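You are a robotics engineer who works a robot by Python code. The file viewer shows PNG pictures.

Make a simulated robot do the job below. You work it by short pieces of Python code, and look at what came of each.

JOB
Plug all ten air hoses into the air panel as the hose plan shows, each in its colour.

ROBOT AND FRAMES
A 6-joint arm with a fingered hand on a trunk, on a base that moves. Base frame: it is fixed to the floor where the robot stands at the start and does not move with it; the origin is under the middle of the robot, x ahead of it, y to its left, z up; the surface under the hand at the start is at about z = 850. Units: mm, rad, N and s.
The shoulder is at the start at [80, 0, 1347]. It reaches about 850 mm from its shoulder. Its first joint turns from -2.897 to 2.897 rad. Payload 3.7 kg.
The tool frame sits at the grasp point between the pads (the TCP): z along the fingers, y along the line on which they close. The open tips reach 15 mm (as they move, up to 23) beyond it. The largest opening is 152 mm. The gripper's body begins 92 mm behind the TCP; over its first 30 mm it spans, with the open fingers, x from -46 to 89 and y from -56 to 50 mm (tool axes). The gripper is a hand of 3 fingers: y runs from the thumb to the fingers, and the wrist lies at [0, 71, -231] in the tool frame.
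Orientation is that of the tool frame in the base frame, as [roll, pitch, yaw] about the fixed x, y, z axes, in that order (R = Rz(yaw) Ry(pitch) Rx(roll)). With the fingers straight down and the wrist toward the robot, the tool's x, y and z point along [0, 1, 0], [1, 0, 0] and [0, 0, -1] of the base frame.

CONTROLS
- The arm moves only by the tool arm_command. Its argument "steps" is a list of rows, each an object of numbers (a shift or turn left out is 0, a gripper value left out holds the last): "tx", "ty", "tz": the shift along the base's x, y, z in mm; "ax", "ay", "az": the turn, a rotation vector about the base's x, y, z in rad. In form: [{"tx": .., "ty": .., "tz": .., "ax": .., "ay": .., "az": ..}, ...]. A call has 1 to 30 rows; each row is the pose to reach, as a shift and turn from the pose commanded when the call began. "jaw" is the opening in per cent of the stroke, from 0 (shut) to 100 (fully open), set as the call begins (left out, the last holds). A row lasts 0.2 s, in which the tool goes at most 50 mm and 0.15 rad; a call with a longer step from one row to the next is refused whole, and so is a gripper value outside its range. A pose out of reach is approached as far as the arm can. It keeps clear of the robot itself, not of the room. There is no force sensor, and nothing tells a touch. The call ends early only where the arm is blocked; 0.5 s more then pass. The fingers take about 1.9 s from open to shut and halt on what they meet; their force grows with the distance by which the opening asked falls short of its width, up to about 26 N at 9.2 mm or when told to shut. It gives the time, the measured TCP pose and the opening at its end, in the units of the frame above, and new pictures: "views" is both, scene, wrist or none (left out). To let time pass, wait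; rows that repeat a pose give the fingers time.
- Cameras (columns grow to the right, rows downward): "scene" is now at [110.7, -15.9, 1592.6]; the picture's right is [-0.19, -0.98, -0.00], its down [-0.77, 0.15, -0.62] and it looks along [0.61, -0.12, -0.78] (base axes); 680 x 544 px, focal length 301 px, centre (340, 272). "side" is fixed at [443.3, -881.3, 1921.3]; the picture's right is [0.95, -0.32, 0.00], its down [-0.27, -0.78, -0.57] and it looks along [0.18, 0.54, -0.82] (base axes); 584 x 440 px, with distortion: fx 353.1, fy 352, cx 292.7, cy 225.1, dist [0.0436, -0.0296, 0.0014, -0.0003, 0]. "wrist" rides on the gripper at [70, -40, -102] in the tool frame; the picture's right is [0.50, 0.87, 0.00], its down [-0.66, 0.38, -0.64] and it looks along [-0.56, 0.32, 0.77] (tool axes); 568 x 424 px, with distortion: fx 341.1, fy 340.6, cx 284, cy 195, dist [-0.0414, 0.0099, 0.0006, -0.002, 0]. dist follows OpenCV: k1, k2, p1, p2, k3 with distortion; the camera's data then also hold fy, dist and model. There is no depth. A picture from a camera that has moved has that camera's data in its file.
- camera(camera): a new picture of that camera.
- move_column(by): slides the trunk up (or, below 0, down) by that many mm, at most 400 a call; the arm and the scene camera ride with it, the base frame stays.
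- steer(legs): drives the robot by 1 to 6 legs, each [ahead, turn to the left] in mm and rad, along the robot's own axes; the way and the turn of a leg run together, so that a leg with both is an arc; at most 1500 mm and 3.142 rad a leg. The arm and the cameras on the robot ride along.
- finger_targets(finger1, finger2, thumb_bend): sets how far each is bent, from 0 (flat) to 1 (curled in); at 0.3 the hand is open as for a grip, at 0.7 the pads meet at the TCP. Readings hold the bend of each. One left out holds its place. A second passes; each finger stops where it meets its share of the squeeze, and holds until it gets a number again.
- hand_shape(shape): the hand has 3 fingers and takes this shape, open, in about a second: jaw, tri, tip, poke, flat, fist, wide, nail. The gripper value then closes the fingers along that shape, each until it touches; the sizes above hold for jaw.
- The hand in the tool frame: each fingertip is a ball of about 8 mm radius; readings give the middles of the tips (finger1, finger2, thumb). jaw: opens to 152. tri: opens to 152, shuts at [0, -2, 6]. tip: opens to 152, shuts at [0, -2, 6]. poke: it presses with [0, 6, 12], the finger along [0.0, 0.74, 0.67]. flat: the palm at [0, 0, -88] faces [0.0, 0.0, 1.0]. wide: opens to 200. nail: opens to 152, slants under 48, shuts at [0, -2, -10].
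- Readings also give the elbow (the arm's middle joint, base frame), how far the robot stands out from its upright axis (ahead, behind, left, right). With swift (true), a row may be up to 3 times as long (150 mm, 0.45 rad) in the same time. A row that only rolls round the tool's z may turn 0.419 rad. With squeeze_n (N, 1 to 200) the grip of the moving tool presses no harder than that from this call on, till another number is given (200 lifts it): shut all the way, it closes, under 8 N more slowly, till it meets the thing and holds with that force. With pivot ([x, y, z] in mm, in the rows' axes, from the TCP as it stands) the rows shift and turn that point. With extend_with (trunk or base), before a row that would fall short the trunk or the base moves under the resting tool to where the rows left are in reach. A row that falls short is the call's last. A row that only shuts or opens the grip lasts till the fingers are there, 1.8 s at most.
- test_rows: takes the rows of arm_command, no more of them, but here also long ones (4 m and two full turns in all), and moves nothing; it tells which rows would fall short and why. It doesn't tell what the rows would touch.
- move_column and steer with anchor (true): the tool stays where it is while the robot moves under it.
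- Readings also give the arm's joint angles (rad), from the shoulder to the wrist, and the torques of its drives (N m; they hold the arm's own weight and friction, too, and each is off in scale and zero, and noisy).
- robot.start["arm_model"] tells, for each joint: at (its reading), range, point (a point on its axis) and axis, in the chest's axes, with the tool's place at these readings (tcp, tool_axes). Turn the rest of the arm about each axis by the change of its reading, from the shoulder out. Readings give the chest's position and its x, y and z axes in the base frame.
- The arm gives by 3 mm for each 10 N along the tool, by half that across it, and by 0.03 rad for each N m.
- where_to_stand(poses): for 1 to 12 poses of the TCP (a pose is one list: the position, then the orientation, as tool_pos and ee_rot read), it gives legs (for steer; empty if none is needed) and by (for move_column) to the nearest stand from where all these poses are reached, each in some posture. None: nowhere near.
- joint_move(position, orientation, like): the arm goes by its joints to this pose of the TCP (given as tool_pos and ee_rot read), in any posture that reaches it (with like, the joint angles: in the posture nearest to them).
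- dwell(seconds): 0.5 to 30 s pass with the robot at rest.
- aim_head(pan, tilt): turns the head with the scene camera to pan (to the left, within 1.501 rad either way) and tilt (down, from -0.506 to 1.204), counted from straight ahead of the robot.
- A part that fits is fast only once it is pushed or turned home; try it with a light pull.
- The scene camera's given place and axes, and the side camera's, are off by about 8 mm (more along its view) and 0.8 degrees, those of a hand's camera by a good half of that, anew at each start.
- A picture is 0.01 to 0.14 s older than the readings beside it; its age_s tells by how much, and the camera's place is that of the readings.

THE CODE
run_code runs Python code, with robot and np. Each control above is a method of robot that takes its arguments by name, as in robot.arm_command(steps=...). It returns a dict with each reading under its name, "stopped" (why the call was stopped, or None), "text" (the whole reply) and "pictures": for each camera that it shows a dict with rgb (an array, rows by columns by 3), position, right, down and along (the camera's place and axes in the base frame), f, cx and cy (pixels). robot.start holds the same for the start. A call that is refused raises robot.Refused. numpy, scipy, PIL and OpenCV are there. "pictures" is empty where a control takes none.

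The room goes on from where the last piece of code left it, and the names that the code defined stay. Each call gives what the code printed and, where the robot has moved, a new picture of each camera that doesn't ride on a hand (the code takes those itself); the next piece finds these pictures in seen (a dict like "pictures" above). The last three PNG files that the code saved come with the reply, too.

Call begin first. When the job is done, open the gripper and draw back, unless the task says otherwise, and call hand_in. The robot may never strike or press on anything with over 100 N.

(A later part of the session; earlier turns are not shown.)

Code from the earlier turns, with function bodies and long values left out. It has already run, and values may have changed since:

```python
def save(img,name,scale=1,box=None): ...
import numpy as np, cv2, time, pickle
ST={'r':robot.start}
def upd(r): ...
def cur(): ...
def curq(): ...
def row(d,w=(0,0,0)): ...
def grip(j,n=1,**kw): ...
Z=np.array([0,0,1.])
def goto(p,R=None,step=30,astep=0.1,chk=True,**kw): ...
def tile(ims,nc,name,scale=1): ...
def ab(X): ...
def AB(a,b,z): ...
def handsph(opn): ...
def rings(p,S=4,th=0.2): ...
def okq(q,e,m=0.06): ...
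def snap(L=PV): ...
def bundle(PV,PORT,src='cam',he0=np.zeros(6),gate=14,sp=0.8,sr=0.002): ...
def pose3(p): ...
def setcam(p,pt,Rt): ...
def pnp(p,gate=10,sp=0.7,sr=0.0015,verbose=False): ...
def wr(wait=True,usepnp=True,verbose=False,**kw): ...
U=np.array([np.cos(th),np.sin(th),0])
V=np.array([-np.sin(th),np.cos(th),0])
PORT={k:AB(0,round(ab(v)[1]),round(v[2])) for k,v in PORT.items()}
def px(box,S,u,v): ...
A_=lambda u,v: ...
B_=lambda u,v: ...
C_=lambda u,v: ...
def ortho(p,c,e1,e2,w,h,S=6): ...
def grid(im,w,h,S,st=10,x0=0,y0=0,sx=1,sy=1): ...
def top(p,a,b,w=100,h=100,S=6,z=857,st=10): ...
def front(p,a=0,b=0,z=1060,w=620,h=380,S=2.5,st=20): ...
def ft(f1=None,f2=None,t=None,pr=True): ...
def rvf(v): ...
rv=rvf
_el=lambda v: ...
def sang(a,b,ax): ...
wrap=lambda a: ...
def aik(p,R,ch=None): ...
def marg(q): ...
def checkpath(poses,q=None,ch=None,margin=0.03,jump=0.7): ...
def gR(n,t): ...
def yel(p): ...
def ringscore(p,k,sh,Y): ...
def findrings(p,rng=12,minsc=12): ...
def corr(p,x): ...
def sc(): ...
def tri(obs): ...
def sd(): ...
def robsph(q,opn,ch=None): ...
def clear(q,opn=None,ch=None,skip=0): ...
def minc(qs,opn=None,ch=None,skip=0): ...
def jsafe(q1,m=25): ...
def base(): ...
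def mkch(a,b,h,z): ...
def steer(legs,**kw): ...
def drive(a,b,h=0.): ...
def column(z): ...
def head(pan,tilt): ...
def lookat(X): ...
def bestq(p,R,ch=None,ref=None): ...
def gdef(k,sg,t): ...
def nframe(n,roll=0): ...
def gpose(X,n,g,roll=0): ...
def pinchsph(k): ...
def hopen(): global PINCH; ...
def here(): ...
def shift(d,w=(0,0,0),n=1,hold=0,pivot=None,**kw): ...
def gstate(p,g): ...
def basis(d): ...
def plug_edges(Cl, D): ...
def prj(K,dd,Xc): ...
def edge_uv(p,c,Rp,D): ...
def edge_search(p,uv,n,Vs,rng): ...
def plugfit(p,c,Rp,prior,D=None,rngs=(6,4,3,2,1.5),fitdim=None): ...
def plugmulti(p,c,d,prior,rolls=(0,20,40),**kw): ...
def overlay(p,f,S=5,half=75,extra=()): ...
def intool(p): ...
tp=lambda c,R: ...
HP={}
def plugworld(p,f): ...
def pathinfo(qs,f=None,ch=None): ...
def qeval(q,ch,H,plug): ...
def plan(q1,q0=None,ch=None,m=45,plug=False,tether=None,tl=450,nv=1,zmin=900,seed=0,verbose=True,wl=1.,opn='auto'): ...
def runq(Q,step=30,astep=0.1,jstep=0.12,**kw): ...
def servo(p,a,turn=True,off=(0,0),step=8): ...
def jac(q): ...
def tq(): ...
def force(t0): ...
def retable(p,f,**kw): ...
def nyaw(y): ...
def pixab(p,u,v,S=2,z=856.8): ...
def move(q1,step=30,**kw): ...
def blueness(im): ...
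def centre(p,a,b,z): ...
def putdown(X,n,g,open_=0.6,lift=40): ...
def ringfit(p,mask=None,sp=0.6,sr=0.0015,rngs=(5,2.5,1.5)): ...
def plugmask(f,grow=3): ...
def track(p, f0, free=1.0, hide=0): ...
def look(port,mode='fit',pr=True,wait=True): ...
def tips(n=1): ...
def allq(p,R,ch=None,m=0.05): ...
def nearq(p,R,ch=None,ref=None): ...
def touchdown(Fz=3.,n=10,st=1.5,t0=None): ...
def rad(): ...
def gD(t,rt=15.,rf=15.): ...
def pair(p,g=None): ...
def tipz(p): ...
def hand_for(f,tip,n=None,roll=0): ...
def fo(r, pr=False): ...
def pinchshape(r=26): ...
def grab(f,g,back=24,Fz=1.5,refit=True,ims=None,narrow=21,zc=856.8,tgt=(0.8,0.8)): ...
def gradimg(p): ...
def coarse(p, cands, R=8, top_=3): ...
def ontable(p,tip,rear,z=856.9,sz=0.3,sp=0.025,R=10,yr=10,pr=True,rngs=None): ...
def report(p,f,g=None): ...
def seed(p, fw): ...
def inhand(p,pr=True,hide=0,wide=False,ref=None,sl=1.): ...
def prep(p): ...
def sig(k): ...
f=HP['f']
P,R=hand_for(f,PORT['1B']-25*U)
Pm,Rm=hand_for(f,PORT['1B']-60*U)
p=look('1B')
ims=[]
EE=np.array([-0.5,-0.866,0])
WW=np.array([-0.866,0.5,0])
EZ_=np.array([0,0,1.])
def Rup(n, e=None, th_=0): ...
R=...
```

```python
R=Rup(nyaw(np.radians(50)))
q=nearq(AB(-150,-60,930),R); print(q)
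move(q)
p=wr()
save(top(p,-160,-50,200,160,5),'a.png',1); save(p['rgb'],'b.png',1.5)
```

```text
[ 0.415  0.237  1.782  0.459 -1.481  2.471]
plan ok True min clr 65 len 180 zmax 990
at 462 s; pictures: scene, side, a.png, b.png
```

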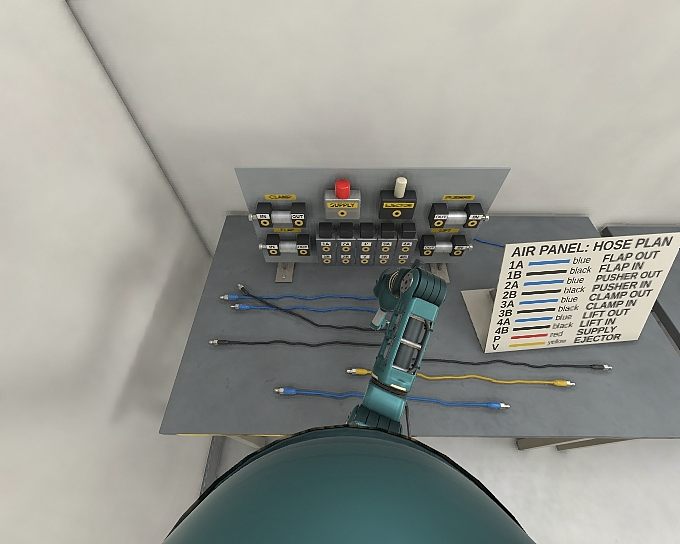

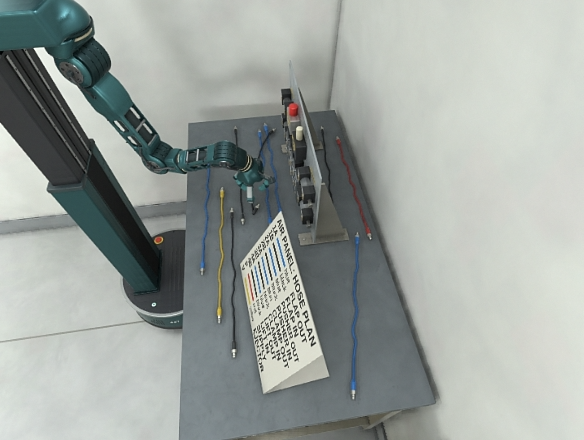

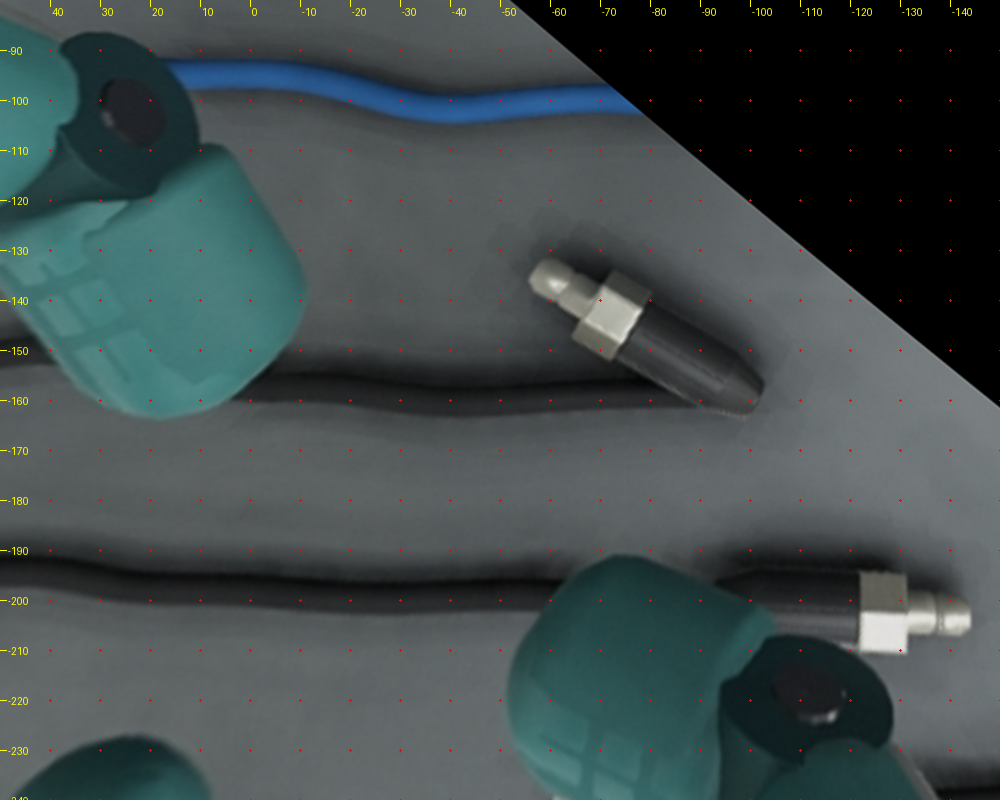

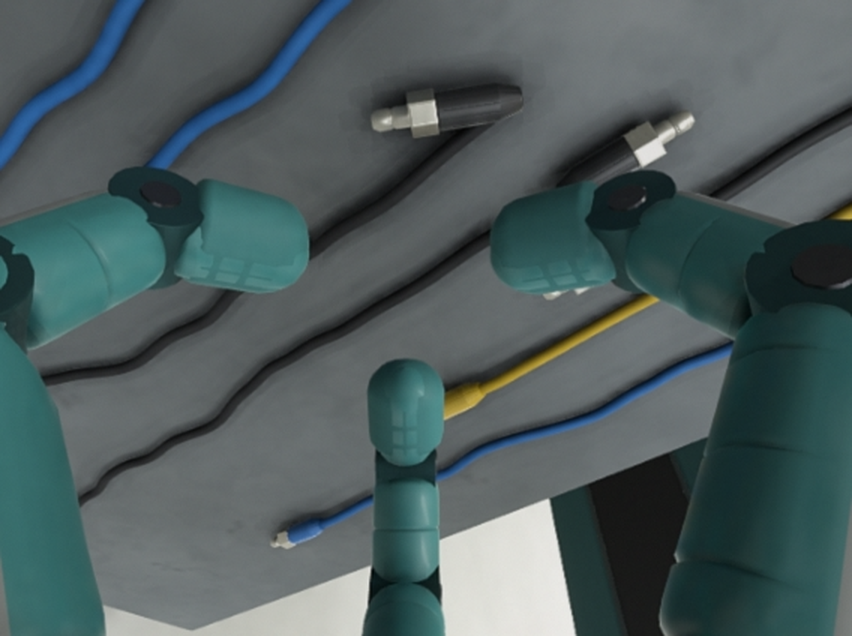

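```python
def hover(c,n,e,w,s=20,z=875,off=4):
    # TCP pose with grip centre s behind hex front c; w = single finger direction in tool
    R=Rup(n,e); X=c-s*n-off*(R@w); X=X.copy(); X[2]=z
    return X,R
c0=AB(-203,-131,857); n=nyaw(np.radians(-90))
X,R=hover(c0,n,-EE,WW,z=885)
goto(X+25*Z,R,step=20); grip(17); goto(X,R)
p=wr()
fw=ontable(p,(-203,-145),(-202,-92))
print(ab(fw['c']),np.degrees(fw['yaw']))
save(fw['ov'],'a.png',1); save(p['rgb'],'b.png',1.5)
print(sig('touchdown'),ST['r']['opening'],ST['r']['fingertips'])
```

```text
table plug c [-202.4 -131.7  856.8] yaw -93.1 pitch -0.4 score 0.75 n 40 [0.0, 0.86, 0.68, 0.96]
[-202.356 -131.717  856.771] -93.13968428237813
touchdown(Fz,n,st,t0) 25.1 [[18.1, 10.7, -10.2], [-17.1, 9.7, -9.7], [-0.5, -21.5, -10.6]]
at 466 s; pictures: scene, side, a.png, b.png
```

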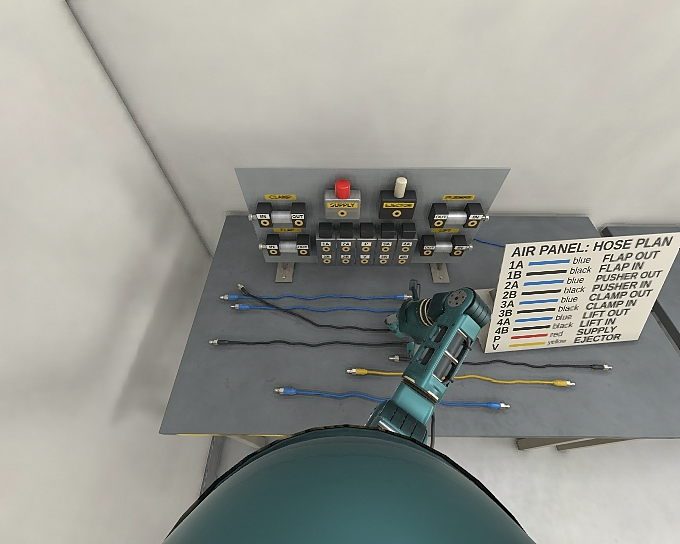

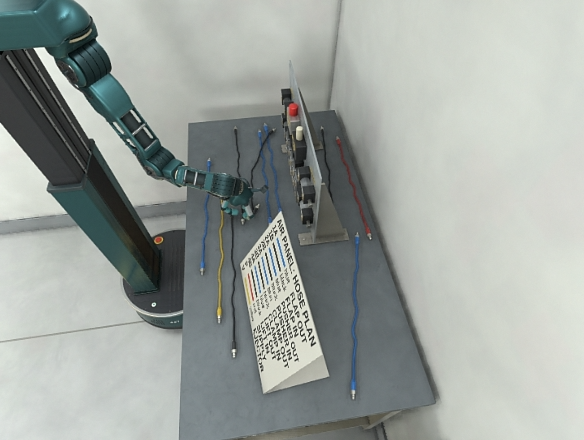

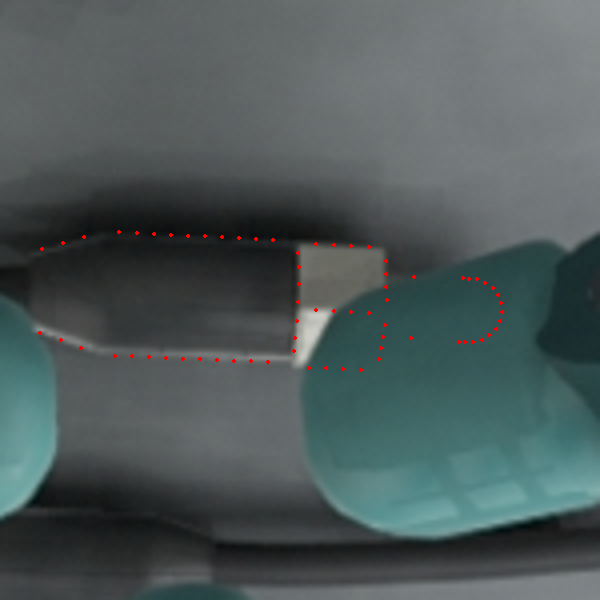

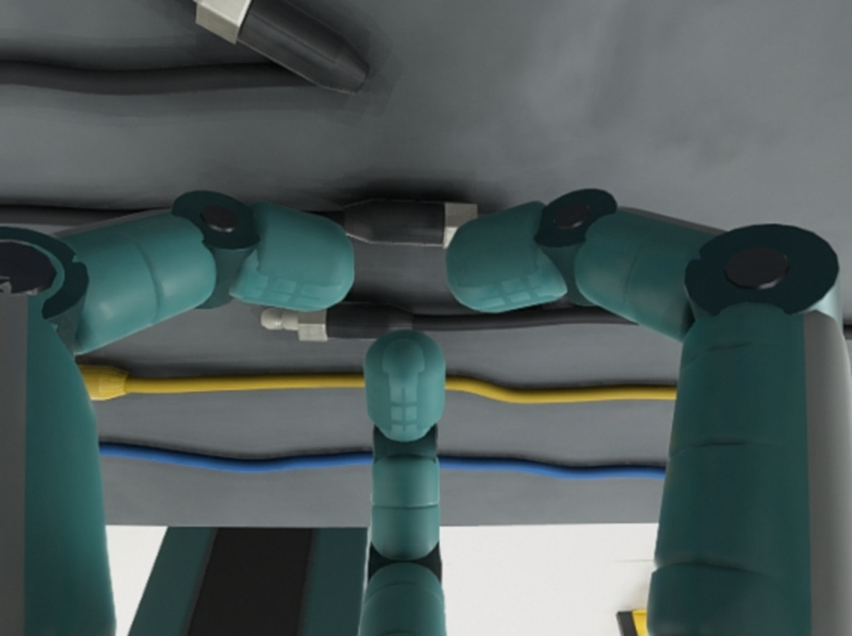

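```python
n=nyaw(fw['yaw'])
X,R=hover(fw['c'],n,-EE,WW,z=870)
goto(X,R); 
X[2]=858; goto(X,R,step=6)
upd(robot.dwell(seconds=0.5)); t0=tq()
for i in range(10):
    shift((0,0,-1.2),hold=1)
    F=force(t0); print(cur()[0][2],np.round(F,1),ST['r']['fingertips'])
    if abs(F[2])>2.0: break
p=wr(usepnp=False); im0=p['rgb']
save(p['rgb'],'b.png',1.5)
```

```text
855.6 [ 0.2 -0.3 -0.2] [[18.1, 10.7, -10.2], [-17.1, 9.7, -9.7], [-0.5, -21.5, -10.6]]
855.3 [ 0.1  0.2 -1.6] [[18.1, 10.7, -10.2], [-17.1, 9.7, -9.7], [-0.5, -21.5, -10.6]]
854.4 [ 0.3  0.4 -3.5] [[18.1, 10.7, -10.2], [-17.1, 9.7, -9.7], [-0.5, -21.5, -10.6]]
at 470 s; pictures: scene, side, b.png
```

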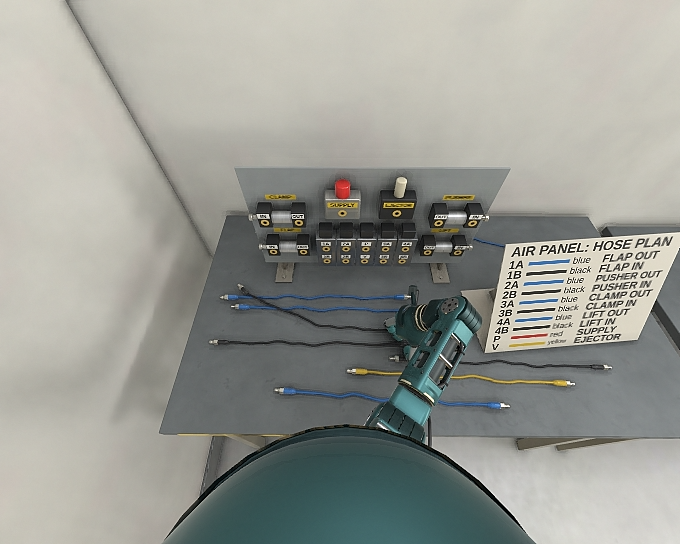

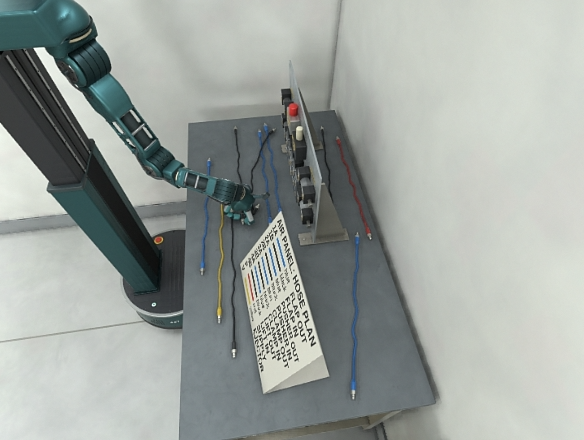

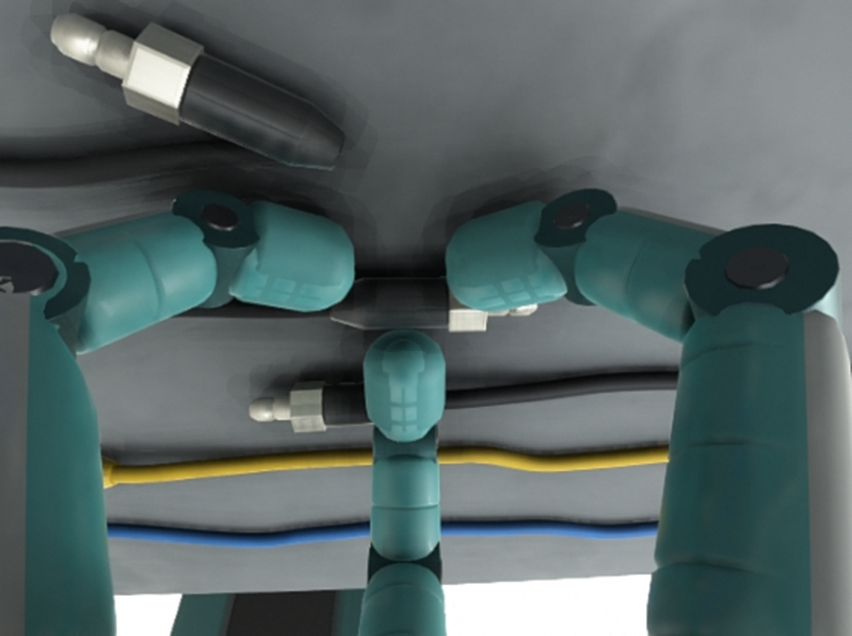

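```python
def wrench(t0):
    J=jac(curq()); w=np.array([5,2.857,4,12.5,12.5,20.])
    x=np.linalg.lstsq(J.T*w[:,None],(tq()-t0)*w,rcond=None)[0]
    return x
print(jac(curq()).round(3))
print(wrench(t0), tq()-t0)
shift((0,0,-1.2),hold=1)
print(wrench(t0), tq()-t0,cur()[0],ST['r']['fingertips'])
shift((0,0,20),n=3)
```

```text
[[-0.235  0.376  0.157  0.159  0.168 -0.067]
 [-0.318 -0.397 -0.166  0.164 -0.145  0.066]
 [ 0.     0.389  0.261  0.068  0.004 -0.   ]]
[ 0.397  0.118 -3.575] [-0.09 -1.21 -0.98 -0.15  0.02 -0.03]
[-0.347  1.026 -4.004] [-0.02 -2.45 -1.16 -0.1  -0.2   0.09] [533.8 -84.1 855.1] [[18.1, 10.7, -10.2], [-17.8, 10.8, -10.0], [-0.5, -21.5, -10.6]]
at 472 s; pictures: scene, side
```

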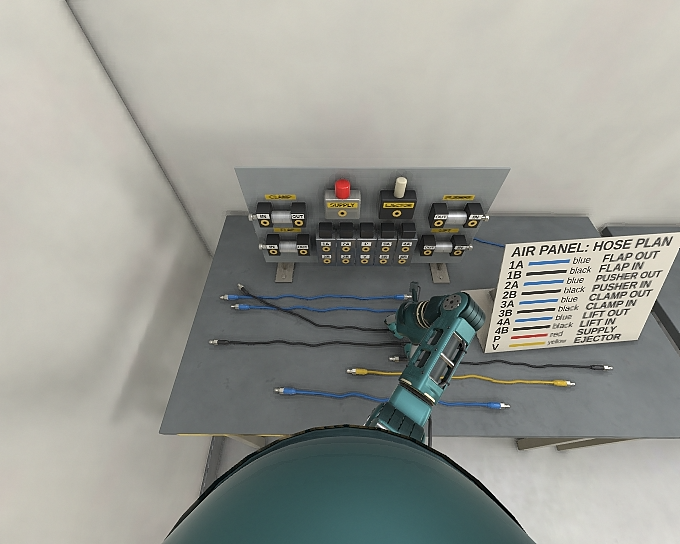

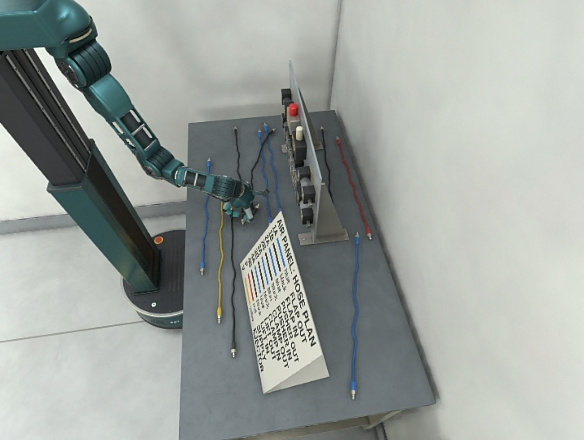

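```python
X=AB(-152,-185,876); R=cur()[1]
q=nearq(X,R); print(clear(q),q)
goto(X,R,step=20)
X[2]=858; goto(X,R,step=6)
upd(robot.dwell(seconds=0.5)); t0=tq()
for i in range(12):
    shift((0,0,-1.2),hold=1)
    F=force(t0); print(cur()[0][2],np.round(F,1),ST['r']['fingertips'])
    if abs(F[2])>3.0: break
p=wr(usepnp=False)
save(p['rgb'],'b.png',1.5)
shift((0,0,25),n=3)
```

```text
{'table': np.float64(11.95786169831922), 'panel': np.float64(50.82630708085664), 'plate': np.float64(60.82630708085664), 'gusL': np.float64(405.61956192459786), 'gusR': np.float64(102.50746168064421), 'gusL2': np.float64(405.61956192459786), 'gusR2': np.float64(102.57677188992172), 'wall': np.float64(348.8263070808566), 'wallL': np.float64(477.6176061241422), 'table2': np.float64(601.4616430487215), 'card': np.float64(59.92699056371697)} [ 0.706  0.548  1.071  0.692 -1.677  1.512]
855.7 [ 0.5  0.  -1.3] [[18.1, 10.7, -10.2], [-18.4, 12.0, -8.8], [-0.5, -21.5, -10.6]]
853.5 [ 0.5 -0.2 -1.4] [[18.1, 10.7, -10.2], [-18.4, 12.0, -8.8], [-0.5, -21.5, -10.6]]
852.3 [ 0.5 -0.3 -0.7] [[18.1, 10.7, -10.2], [-18.4, 12.0, -8.8], [-0.5, -21.5, -10.6]]
849.5 [ 0.4 -0.3 -0.7] [[18.1, 10.7, -10.2], [-18.4, 12.0, -8.8], [-0.5, -21.5, -10.6]]
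851.2 [ 0.7  0.2 -2.1] [[18.1, 10.7, -10.2], [-18.4, 12.0, -8.8], [-0.5, -21.5, -10.6]]
850.1 [-0.  0.  0.] [[18.1, 10.7, -10.2], [-18.4, 12.0, -8.8], [-0.5, -21.5, -10.6]]
849.0 [ 0.1 -0.  -0.8] [[18.1, 10.7, -10.2], [-18.4, 12.0, -8.8], [-0.5, -21.5, -10.6]]
847.9 [ 0.6 -0.2 -3.6] [[18.1, 10.7, -10.2], [-18.3, 9.3, -9.8], [-0.5, -21.5, -10.6]]
at 481 s; pictures: scene, side, b.png
```

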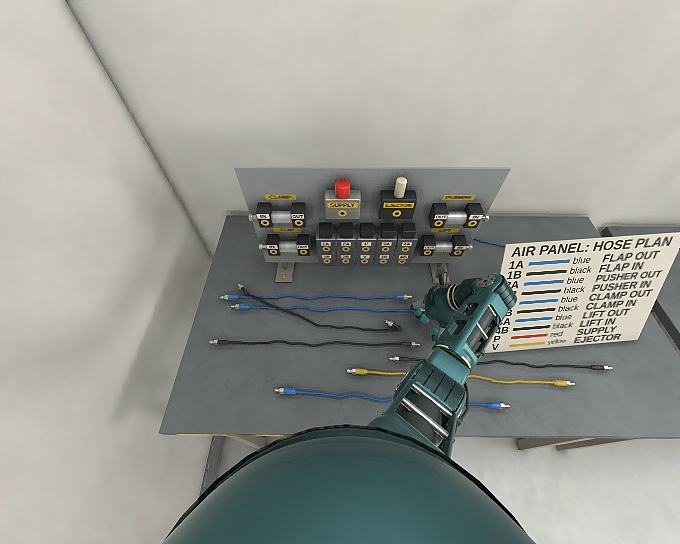

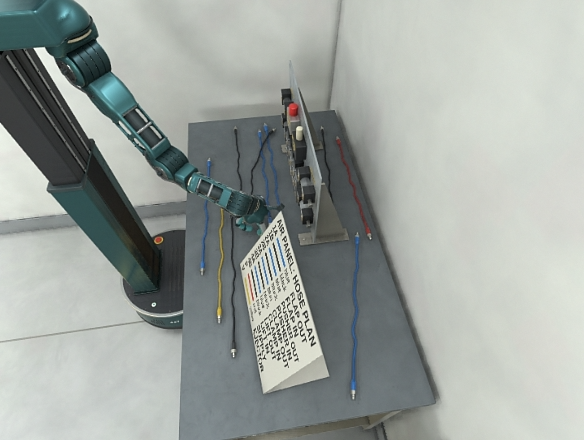

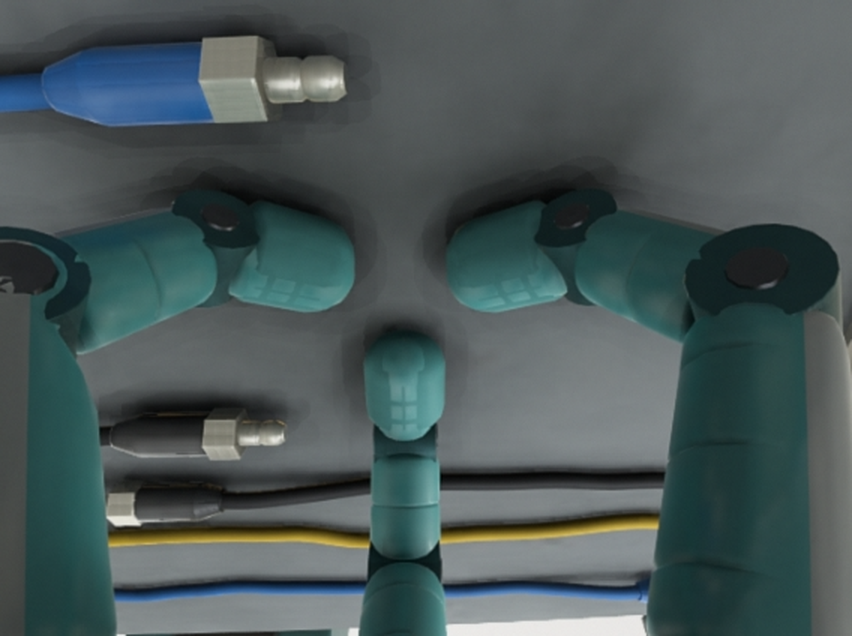

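```python
def descend(zexp,Fz=2.5,n=12,st=1.2,pr=False):
    X,R=cur(); X=X.copy(); X[2]=zexp+9; goto(X,R,step=6)
    upd(robot.dwell(seconds=0.5)); t0=tq()
    zc=zexp+9
    for i in range(n):
        s_=st if zc<zexp+3 else 3.0
        shift((0,0,-s_),hold=1); zc-=s_
        F=force(t0)
        if pr: print(round(zc,1),np.round(F,1))
        if F[2]<-Fz: break
    print('touch at cmd z %.1f'%zc,np.round(F,1))
    return t0,zc
grip(24)
X,R=hover(fw['c'],n,-EE,WW,z=875,off=5.5)
goto(X,R,step=20)
t0,zc=descend(848.5,pr=True)
p=wr(usepnp=False)
save(p['rgb'],'b.png',1.5)
```

```text
854.5 [ 0.4 -0.1 -0.9]
851.5 [ 0.3  0.8 -3.8]
touch at cmd z 851.5 [ 0.3  0.8 -3.8]
at 486 s; pictures: scene, side, b.png
```

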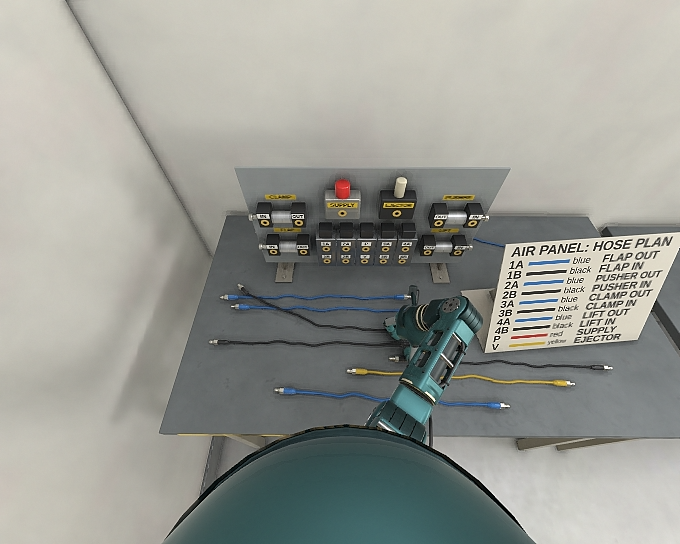

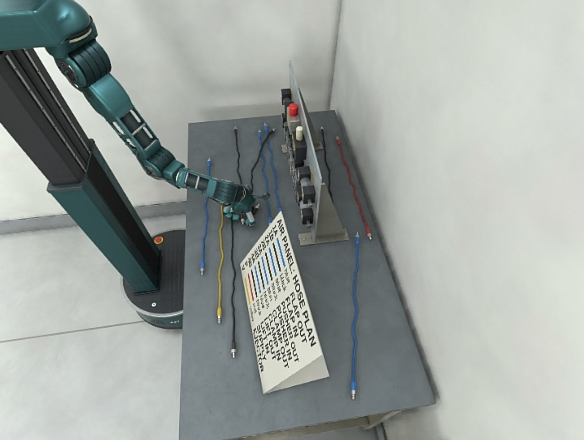

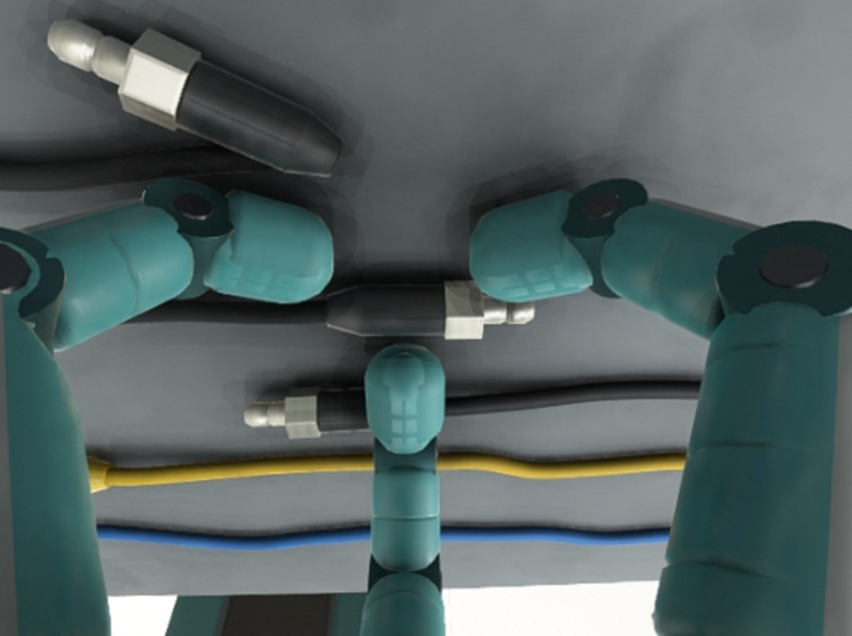

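```python
grip(18)
for i in range(4):
    F=force(t0); print(zc,np.round(F,1),ST['r']['fingertips'])
    if F[2]<-3.5 or zc<847.6: break
    shift((0,0,-1.3),hold=1); zc-=1.3
ims=[wr(usepnp=False)['rgb']]
upd(robot.arm_command(steps=[row((0,0,0),(0,0,0))],jaw=0,squeeze_n=5)) if False else None
print(row((0,0,0),(0,0,0)))
```

```text
851.5 [-0.7  0.5 -2.3] [[22.1, 13.5, -7.8], [-19.6, 11.6, -8.8], [-0.5, -23.9, -8.1]]
850.2 [-0.2  0.6 -1.6] [[19.2, 10.5, -10.6], [-19.4, 11.1, -10.0], [0.5, -21.7, -9.4]]
848.9000000000001 [ 0.4 -0.  -2. ] [[19.2, 10.5, -10.6], [-18.9, 11.1, -10.2], [0.5, -21.7, -9.4]]
847.6000000000001 [ 0.8 -0.1 -2.6] [[19.2, 10.5, -10.6], [-18.9, 11.1, -10.2], [0.5, -21.7, -9.4]]
{'tx': 0.0, 'ty': 0.0, 'tz': 0.0, 'ax': 0.0, 'ay': 0.0, 'az': 0.0}
at 491 s; pictures: scene, side
```

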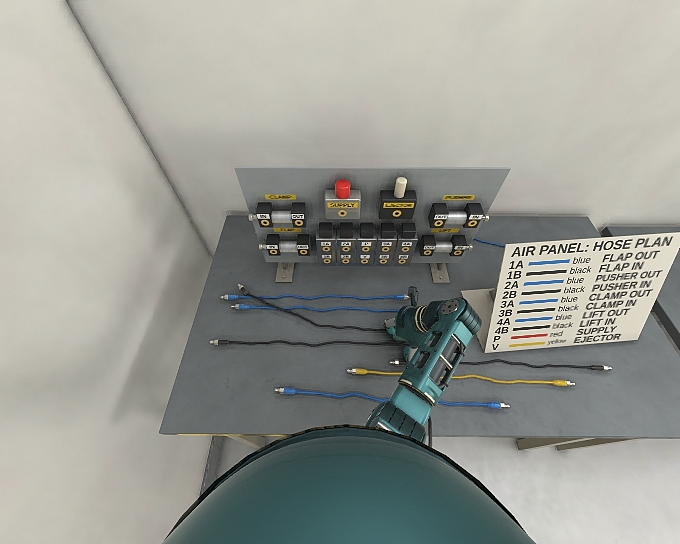

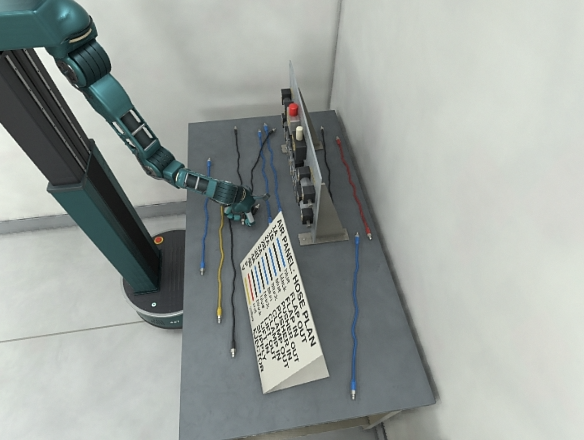

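```python
def shut(sq,j=0,n=2):
    upd(robot.arm_command(steps=[row((0,0,0),(0,0,0))]*n,jaw=j,squeeze_n=sq))
    r=ST['r']; print('opening',r['opening'],r['fingertips'])
print(np.round(force(t0),1))
shut(5,n=3)
print(np.round(force(t0),1))
p1=wr(usepnp=False); ims.append(p1['rgb'])
shift((0,0,8),n=2,hold=1)
p2=wr(usepnp=False); ims.append(p2['rgb']); print(ST['r']['opening'],ST['r']['fingertips'])
tile([im[100:300,150:400] for im in ims],3,'a.png',2.4)
```

```text
[ 0.2  0.1 -4.1]
opening 19.1 [[13.5, 8.3, -11.0], [-15.2, 9.2, -10.5], [0.1, -16.0, -11.2]]
[ 0.4  0.4 -2.7]
16.4 [[13.0, 7.5, -11.0], [-14.1, 8.8, -10.3], [-0.3, -15.0, -11.1]]
at 494 s; pictures: scene, side, a.png
```

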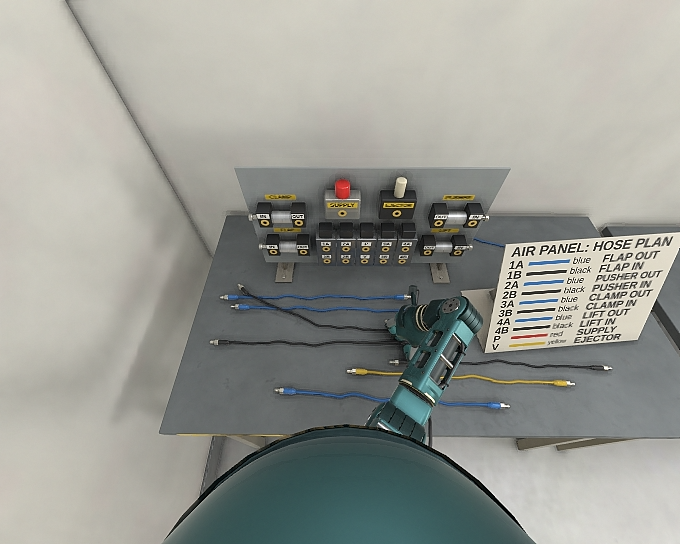

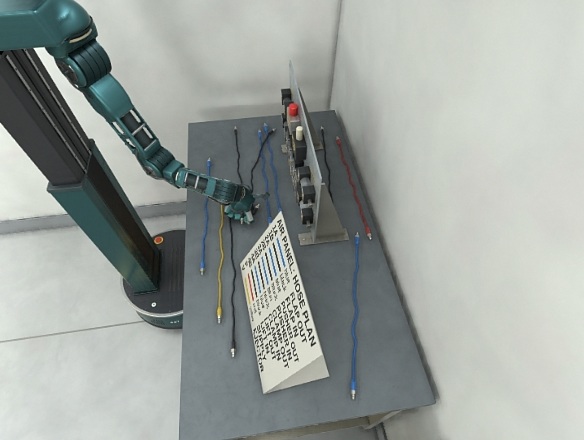

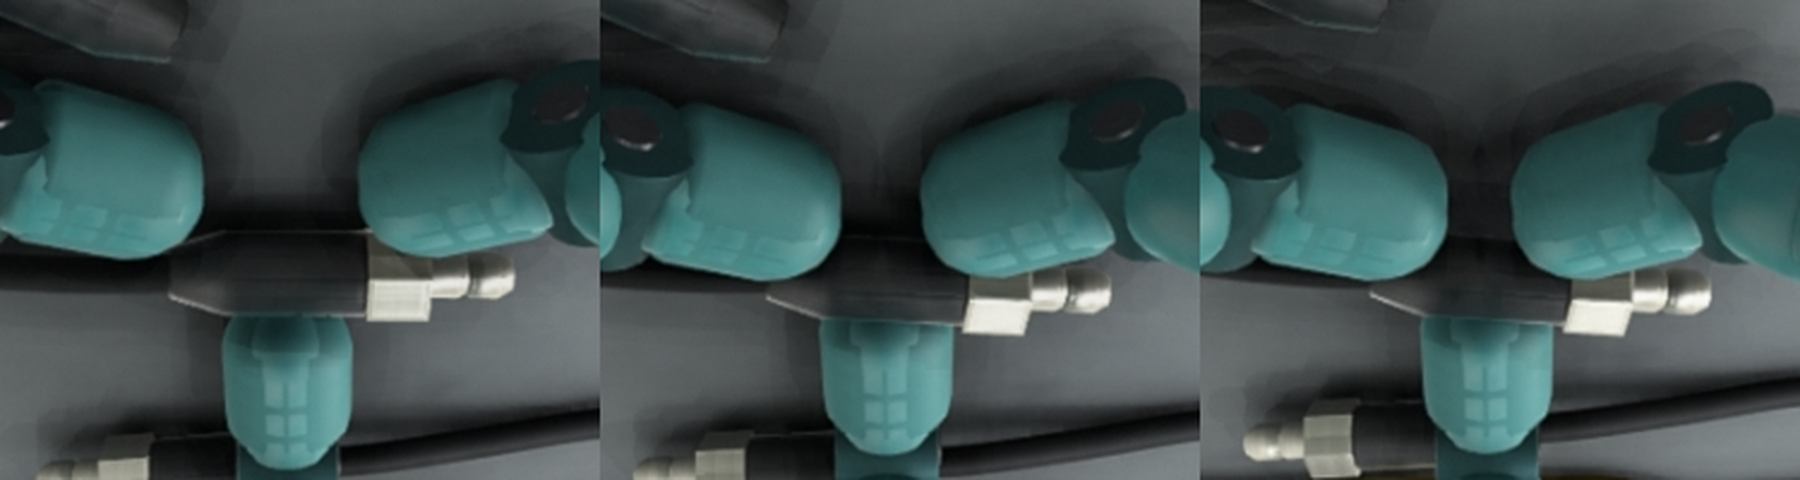

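```python
import dis,io,contextlib
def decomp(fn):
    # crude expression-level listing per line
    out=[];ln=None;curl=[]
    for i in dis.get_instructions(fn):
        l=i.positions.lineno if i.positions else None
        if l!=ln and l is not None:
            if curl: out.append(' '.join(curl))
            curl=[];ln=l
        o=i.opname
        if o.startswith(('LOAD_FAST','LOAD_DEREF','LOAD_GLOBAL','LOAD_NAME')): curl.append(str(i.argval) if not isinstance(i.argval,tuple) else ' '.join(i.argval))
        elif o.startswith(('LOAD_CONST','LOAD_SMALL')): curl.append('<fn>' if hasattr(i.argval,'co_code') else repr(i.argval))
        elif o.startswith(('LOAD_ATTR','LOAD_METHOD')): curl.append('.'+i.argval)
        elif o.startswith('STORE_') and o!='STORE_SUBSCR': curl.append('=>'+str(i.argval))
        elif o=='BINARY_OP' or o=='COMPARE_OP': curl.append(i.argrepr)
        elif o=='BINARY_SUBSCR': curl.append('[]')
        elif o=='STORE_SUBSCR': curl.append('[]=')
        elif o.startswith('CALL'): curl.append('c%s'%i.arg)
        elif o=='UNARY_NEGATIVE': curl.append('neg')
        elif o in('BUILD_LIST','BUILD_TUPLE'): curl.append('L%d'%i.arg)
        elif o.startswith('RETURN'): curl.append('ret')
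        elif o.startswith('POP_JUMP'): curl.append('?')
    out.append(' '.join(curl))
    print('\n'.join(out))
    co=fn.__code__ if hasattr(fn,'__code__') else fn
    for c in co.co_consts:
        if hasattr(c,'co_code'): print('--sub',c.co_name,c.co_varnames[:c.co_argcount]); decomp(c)
decomp(plugfit); print('=====');decomp(ontable); print('====='); decomp(intool); print('====');decomp(prep)
```

```text
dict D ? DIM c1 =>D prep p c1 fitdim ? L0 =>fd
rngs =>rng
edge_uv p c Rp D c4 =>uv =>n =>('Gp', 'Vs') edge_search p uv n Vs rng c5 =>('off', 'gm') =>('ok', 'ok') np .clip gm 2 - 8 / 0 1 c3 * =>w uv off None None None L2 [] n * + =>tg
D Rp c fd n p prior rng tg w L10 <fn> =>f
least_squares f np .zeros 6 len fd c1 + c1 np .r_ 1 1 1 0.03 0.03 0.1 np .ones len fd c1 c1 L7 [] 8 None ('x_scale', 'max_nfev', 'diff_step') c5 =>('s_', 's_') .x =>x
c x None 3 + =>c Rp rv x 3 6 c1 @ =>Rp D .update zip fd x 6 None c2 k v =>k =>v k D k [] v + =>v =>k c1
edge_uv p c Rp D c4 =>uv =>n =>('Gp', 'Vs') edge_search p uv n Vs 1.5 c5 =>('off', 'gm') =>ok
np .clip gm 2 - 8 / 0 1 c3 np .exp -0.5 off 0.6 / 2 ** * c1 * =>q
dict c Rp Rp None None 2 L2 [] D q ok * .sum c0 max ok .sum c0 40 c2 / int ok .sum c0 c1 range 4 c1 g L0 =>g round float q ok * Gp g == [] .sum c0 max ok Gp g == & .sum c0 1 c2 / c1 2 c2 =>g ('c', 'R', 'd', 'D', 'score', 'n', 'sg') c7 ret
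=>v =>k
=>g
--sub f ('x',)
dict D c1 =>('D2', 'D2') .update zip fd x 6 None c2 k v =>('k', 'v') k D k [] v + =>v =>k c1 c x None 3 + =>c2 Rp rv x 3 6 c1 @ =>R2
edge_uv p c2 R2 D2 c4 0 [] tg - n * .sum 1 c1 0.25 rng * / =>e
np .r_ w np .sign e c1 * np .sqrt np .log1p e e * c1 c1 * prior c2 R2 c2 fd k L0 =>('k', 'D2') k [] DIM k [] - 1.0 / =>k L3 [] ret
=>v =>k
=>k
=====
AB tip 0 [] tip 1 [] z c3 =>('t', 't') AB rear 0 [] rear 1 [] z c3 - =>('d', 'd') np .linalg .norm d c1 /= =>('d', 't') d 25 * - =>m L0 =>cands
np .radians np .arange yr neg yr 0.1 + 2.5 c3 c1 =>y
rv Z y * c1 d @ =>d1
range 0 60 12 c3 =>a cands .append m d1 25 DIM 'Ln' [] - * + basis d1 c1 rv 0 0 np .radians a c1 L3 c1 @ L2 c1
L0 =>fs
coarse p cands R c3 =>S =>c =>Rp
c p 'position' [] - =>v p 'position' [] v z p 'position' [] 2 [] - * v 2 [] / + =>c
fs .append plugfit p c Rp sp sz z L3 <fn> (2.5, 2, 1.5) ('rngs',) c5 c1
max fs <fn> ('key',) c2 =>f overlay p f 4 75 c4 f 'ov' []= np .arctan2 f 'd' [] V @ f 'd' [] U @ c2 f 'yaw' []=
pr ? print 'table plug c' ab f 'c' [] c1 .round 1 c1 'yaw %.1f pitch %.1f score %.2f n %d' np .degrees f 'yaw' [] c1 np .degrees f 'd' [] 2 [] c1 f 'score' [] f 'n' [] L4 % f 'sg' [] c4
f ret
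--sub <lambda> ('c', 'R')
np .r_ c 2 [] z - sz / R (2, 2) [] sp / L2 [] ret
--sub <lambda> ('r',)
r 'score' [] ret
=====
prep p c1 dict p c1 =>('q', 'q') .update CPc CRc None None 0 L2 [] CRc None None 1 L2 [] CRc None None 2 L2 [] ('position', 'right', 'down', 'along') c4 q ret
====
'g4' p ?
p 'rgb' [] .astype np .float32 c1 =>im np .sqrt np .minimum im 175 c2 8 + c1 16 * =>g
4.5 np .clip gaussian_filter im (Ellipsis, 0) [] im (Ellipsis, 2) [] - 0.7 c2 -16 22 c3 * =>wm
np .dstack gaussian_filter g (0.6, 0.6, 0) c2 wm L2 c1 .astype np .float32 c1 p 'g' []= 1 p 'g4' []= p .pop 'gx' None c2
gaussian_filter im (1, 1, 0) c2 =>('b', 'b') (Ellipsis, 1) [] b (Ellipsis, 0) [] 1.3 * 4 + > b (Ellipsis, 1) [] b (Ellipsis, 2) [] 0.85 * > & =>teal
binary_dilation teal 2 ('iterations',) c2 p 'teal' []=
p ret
at 494 s; pictures: none, as the robot has not moved
```

```python
SRC={}
def DEF(src):
    exec(src,globals())
    import re
    for m in re.finditer(r'^def (\w+)\(',src,re.M): SRC[m.group(1)]=src
DEF('''
def tipsT(p=None):
    return np.array((p['st'] if p is not None else ST['r'])['fingertips'],float)
def hinfo(p,f):
    T=tipsT(p); c=f['c']; d=f['d']; e=HP.get('e',EE); w=HP.get('w',WW)
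    s_=(T-c)@d; rr=np.linalg.norm((T-c)-s_[:,None]*d,axis=1)
    m=T.mean(0); g=c+((m-c)@d)*d
    f['piv']=np.degrees(np.arctan2(d[2],d@e)); f['side']=np.degrees(np.arcsin(d@w)); f['s']=-(m-c)@d
    up=np.cross(np.cross(e,EZ_),d); up/=np.linalg.norm(up)
    f['deep']=(g-m)@up; f['offw']=(g-m)@w
    print('hand: pivot %.1f side %.1f s %.1f out %.1f offw %.1f | tips s'%(f['piv'],f['side'],f['s'],f['deep'],f['offw']),(-s_).round(1),'r',rr.round(1),'score %.2f n %d'%(f['score'],f['n']),f['sg'])
def hfit(p,f0=None,dp=(0,),ds=(0,),dy=(0,),rolls=(0,),Rpx=6,sr=1.5,r0=14.0,s0=3.0,sa=0.15,pr=True,store=True,top_=3):
    f0=f0 or HP['f']; q=intool(p); T=tipsT(p); m=T.mean(0); e=HP.get('e',EE); w=HP.get('w',WW)
    ax=np.cross(e,EZ_); g=f0['c']+((m-f0['c'])@f0['d'])*f0['d']; cands=[]
    for a_ in dp:
      for y in dy:
        Rr=rv(ax*np.radians(a_)); Rr=rv(np.cross(Rr@f0['d'],w)*np.radians(y))@Rr
        for s_ in ds:
            for ro in rolls:
                Rp=Rr@f0['R']@rv(np.array([0,0,np.radians(ro)]))
                cands.append((g+Rr@(f0['c']-g)+s_*Rp[:,2],Rp))
    st=[(f0['c'],f0['R'])]
    if len(cands)>1: st+=[(c,Rp) for S,c,Rp in coarse(q,cands,Rpx,top_)]
    fs=[]
    for c0,R0 in st:
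        def prior(c,Rp,c0=c0,R0=R0):
            d=Rp[:,2]; v=T-c; rr=np.linalg.norm(v-(v@d)[:,None]*d,axis=1)
            return np.r_[(rr-r0)/sr,(c-c0)/s0,(d-R0[:,2])/sa]
        fs.append(plugfit(q,c0,R0,prior,rngs=(3,2.5,2,1.5)))
    f=max(fs,key=lambda r:r['score']*min(r['n'],60)**0.3); f['ov']=overlay(q,f,4,75)
    if pr: hinfo(p,f)
    if store: HP['f']=f
    return f
def wtot(p,fw):
    return dict(c=p['tR'].T@(fw['c']-p['tp']),R=p['tR'].T@fw['R'],d=p['tR'].T@fw['d'])
''')
HP['e']=-EE; HP['w']=WW
f0=wtot(p1,fw); print(f0['c'],f0['d'])
f1=hfit(p1,f0,dp=(-5,0,5),ds=(-2,0,2),dy=(-4,0,4),rolls=(0,15,30,45))
f2=hfit(p2,f1,dp=(-5,0,5),ds=(-2,0,2),dy=(-4,0,4),rolls=(0,15,30,45))
tile([f1['ov'],f2['ov']],2,'a.png',1)
```

```text
[ 4.886 20.898 -9.328] [0.498 0.867 0.007]
hand: pivot 1.0 side 5.7 s 22.1 out 1.7 offw 5.5 | tips s [ 9.2 20.2 36.9] r [15.2 11.5 13. ] score 0.83 n 43 [0.81, 0.87, 0.75, 0.98]
hand: pivot 1.2 side 7.2 s 22.6 out 2.1 offw 5.6 | tips s [10.9 20.2 36.8] r [15.6 10.3 12. ] score 0.83 n 40 [0.94, 0.87, 0.41, 0.99]
at 494 s; pictures: a.png
```

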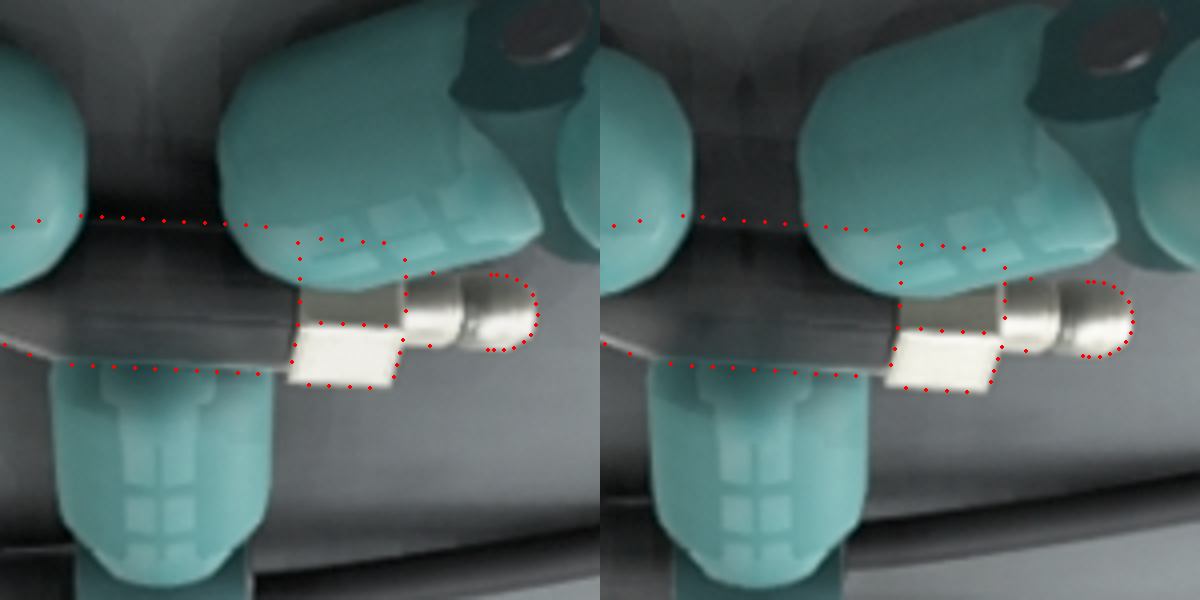

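```python
ovs=[]
for sq in (10,16,26,26):
    shut(sq,n=5); upd(robot.dwell(seconds=2))
    p=wr(usepnp=False); print(sq,ST['r']['opening'],ST['r']['fingertips'])
    f=hfit(p,dp=(-3,0,3),dy=(-3,0,3),rolls=(-10,0,10)); ovs.append(f['ov'])
tile(ovs,4,'a.png',0.75)
```

```text
opening 13.6 [[9.9, 6.1, -11.6], [-15.0, 9.2, -8.2], [-0.3, -13.1, -11.0]]
10 13.0 [[9.9, 6.1, -11.6], [-15.0, 9.2, -8.2], [0.0, -13.2, -11.5]]
hand: pivot 2.0 side 6.7 s 23.5 out 2.0 offw 5.0 | tips s [14.  20.9 35.6] r [14.  10.6 12.3] score 0.73 n 34 [0.92, 0.91, 0.53, 0.99]
opening 11.1 [[8.5, 5.0, -11.4], [-15.0, 9.2, -8.2], [0.5, -11.1, -12.3]]
16 11.1 [[8.5, 5.0, -11.4], [-15.0, 9.2, -8.2], [0.5, -11.1, -12.3]]
hand: pivot 1.7 side 7.0 s 23.5 out 1.0 offw 4.7 | tips s [15.8 21.  33.7] r [13.  10.5 12. ] score 0.73 n 32 [0.89, 0.9, 0.95, 0.98]
opening 8.7 [[6.3, 4.4, -12.5], [-15.8, 9.2, -9.1], [0.4, -8.3, -12.2]]
26 8.2 [[6.3, 4.4, -12.5], [-15.8, 9.2, -9.1], [0.4, -8.3, -12.2]]
hand: pivot 1.4 side 5.8 s 23.4 out 0.8 offw 4.6 | tips s [17.2 21.8 31.2] r [12.2 10.2 12. ] score 0.75 n 34 [0.84, 0.91, 0.78, 1.0]
opening 8.2 [[6.3, 4.4, -12.5], [-15.8, 9.2, -9.1], [0.4, -8.3, -12.2]]
26 8.2 [[6.3, 4.4, -12.5], [-15.8, 9.2, -9.1], [0.4, -8.3, -12.2]]
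hand: pivot 1.5 side 5.9 s 23.4 out 0.8 offw 4.6 | tips s [17.3 21.8 31.2] r [12.3 10.1 12. ] score 0.75 n 34 [0.83, 0.92, 0.77, 1.0]
at 509 s; pictures: scene, side, a.png
```

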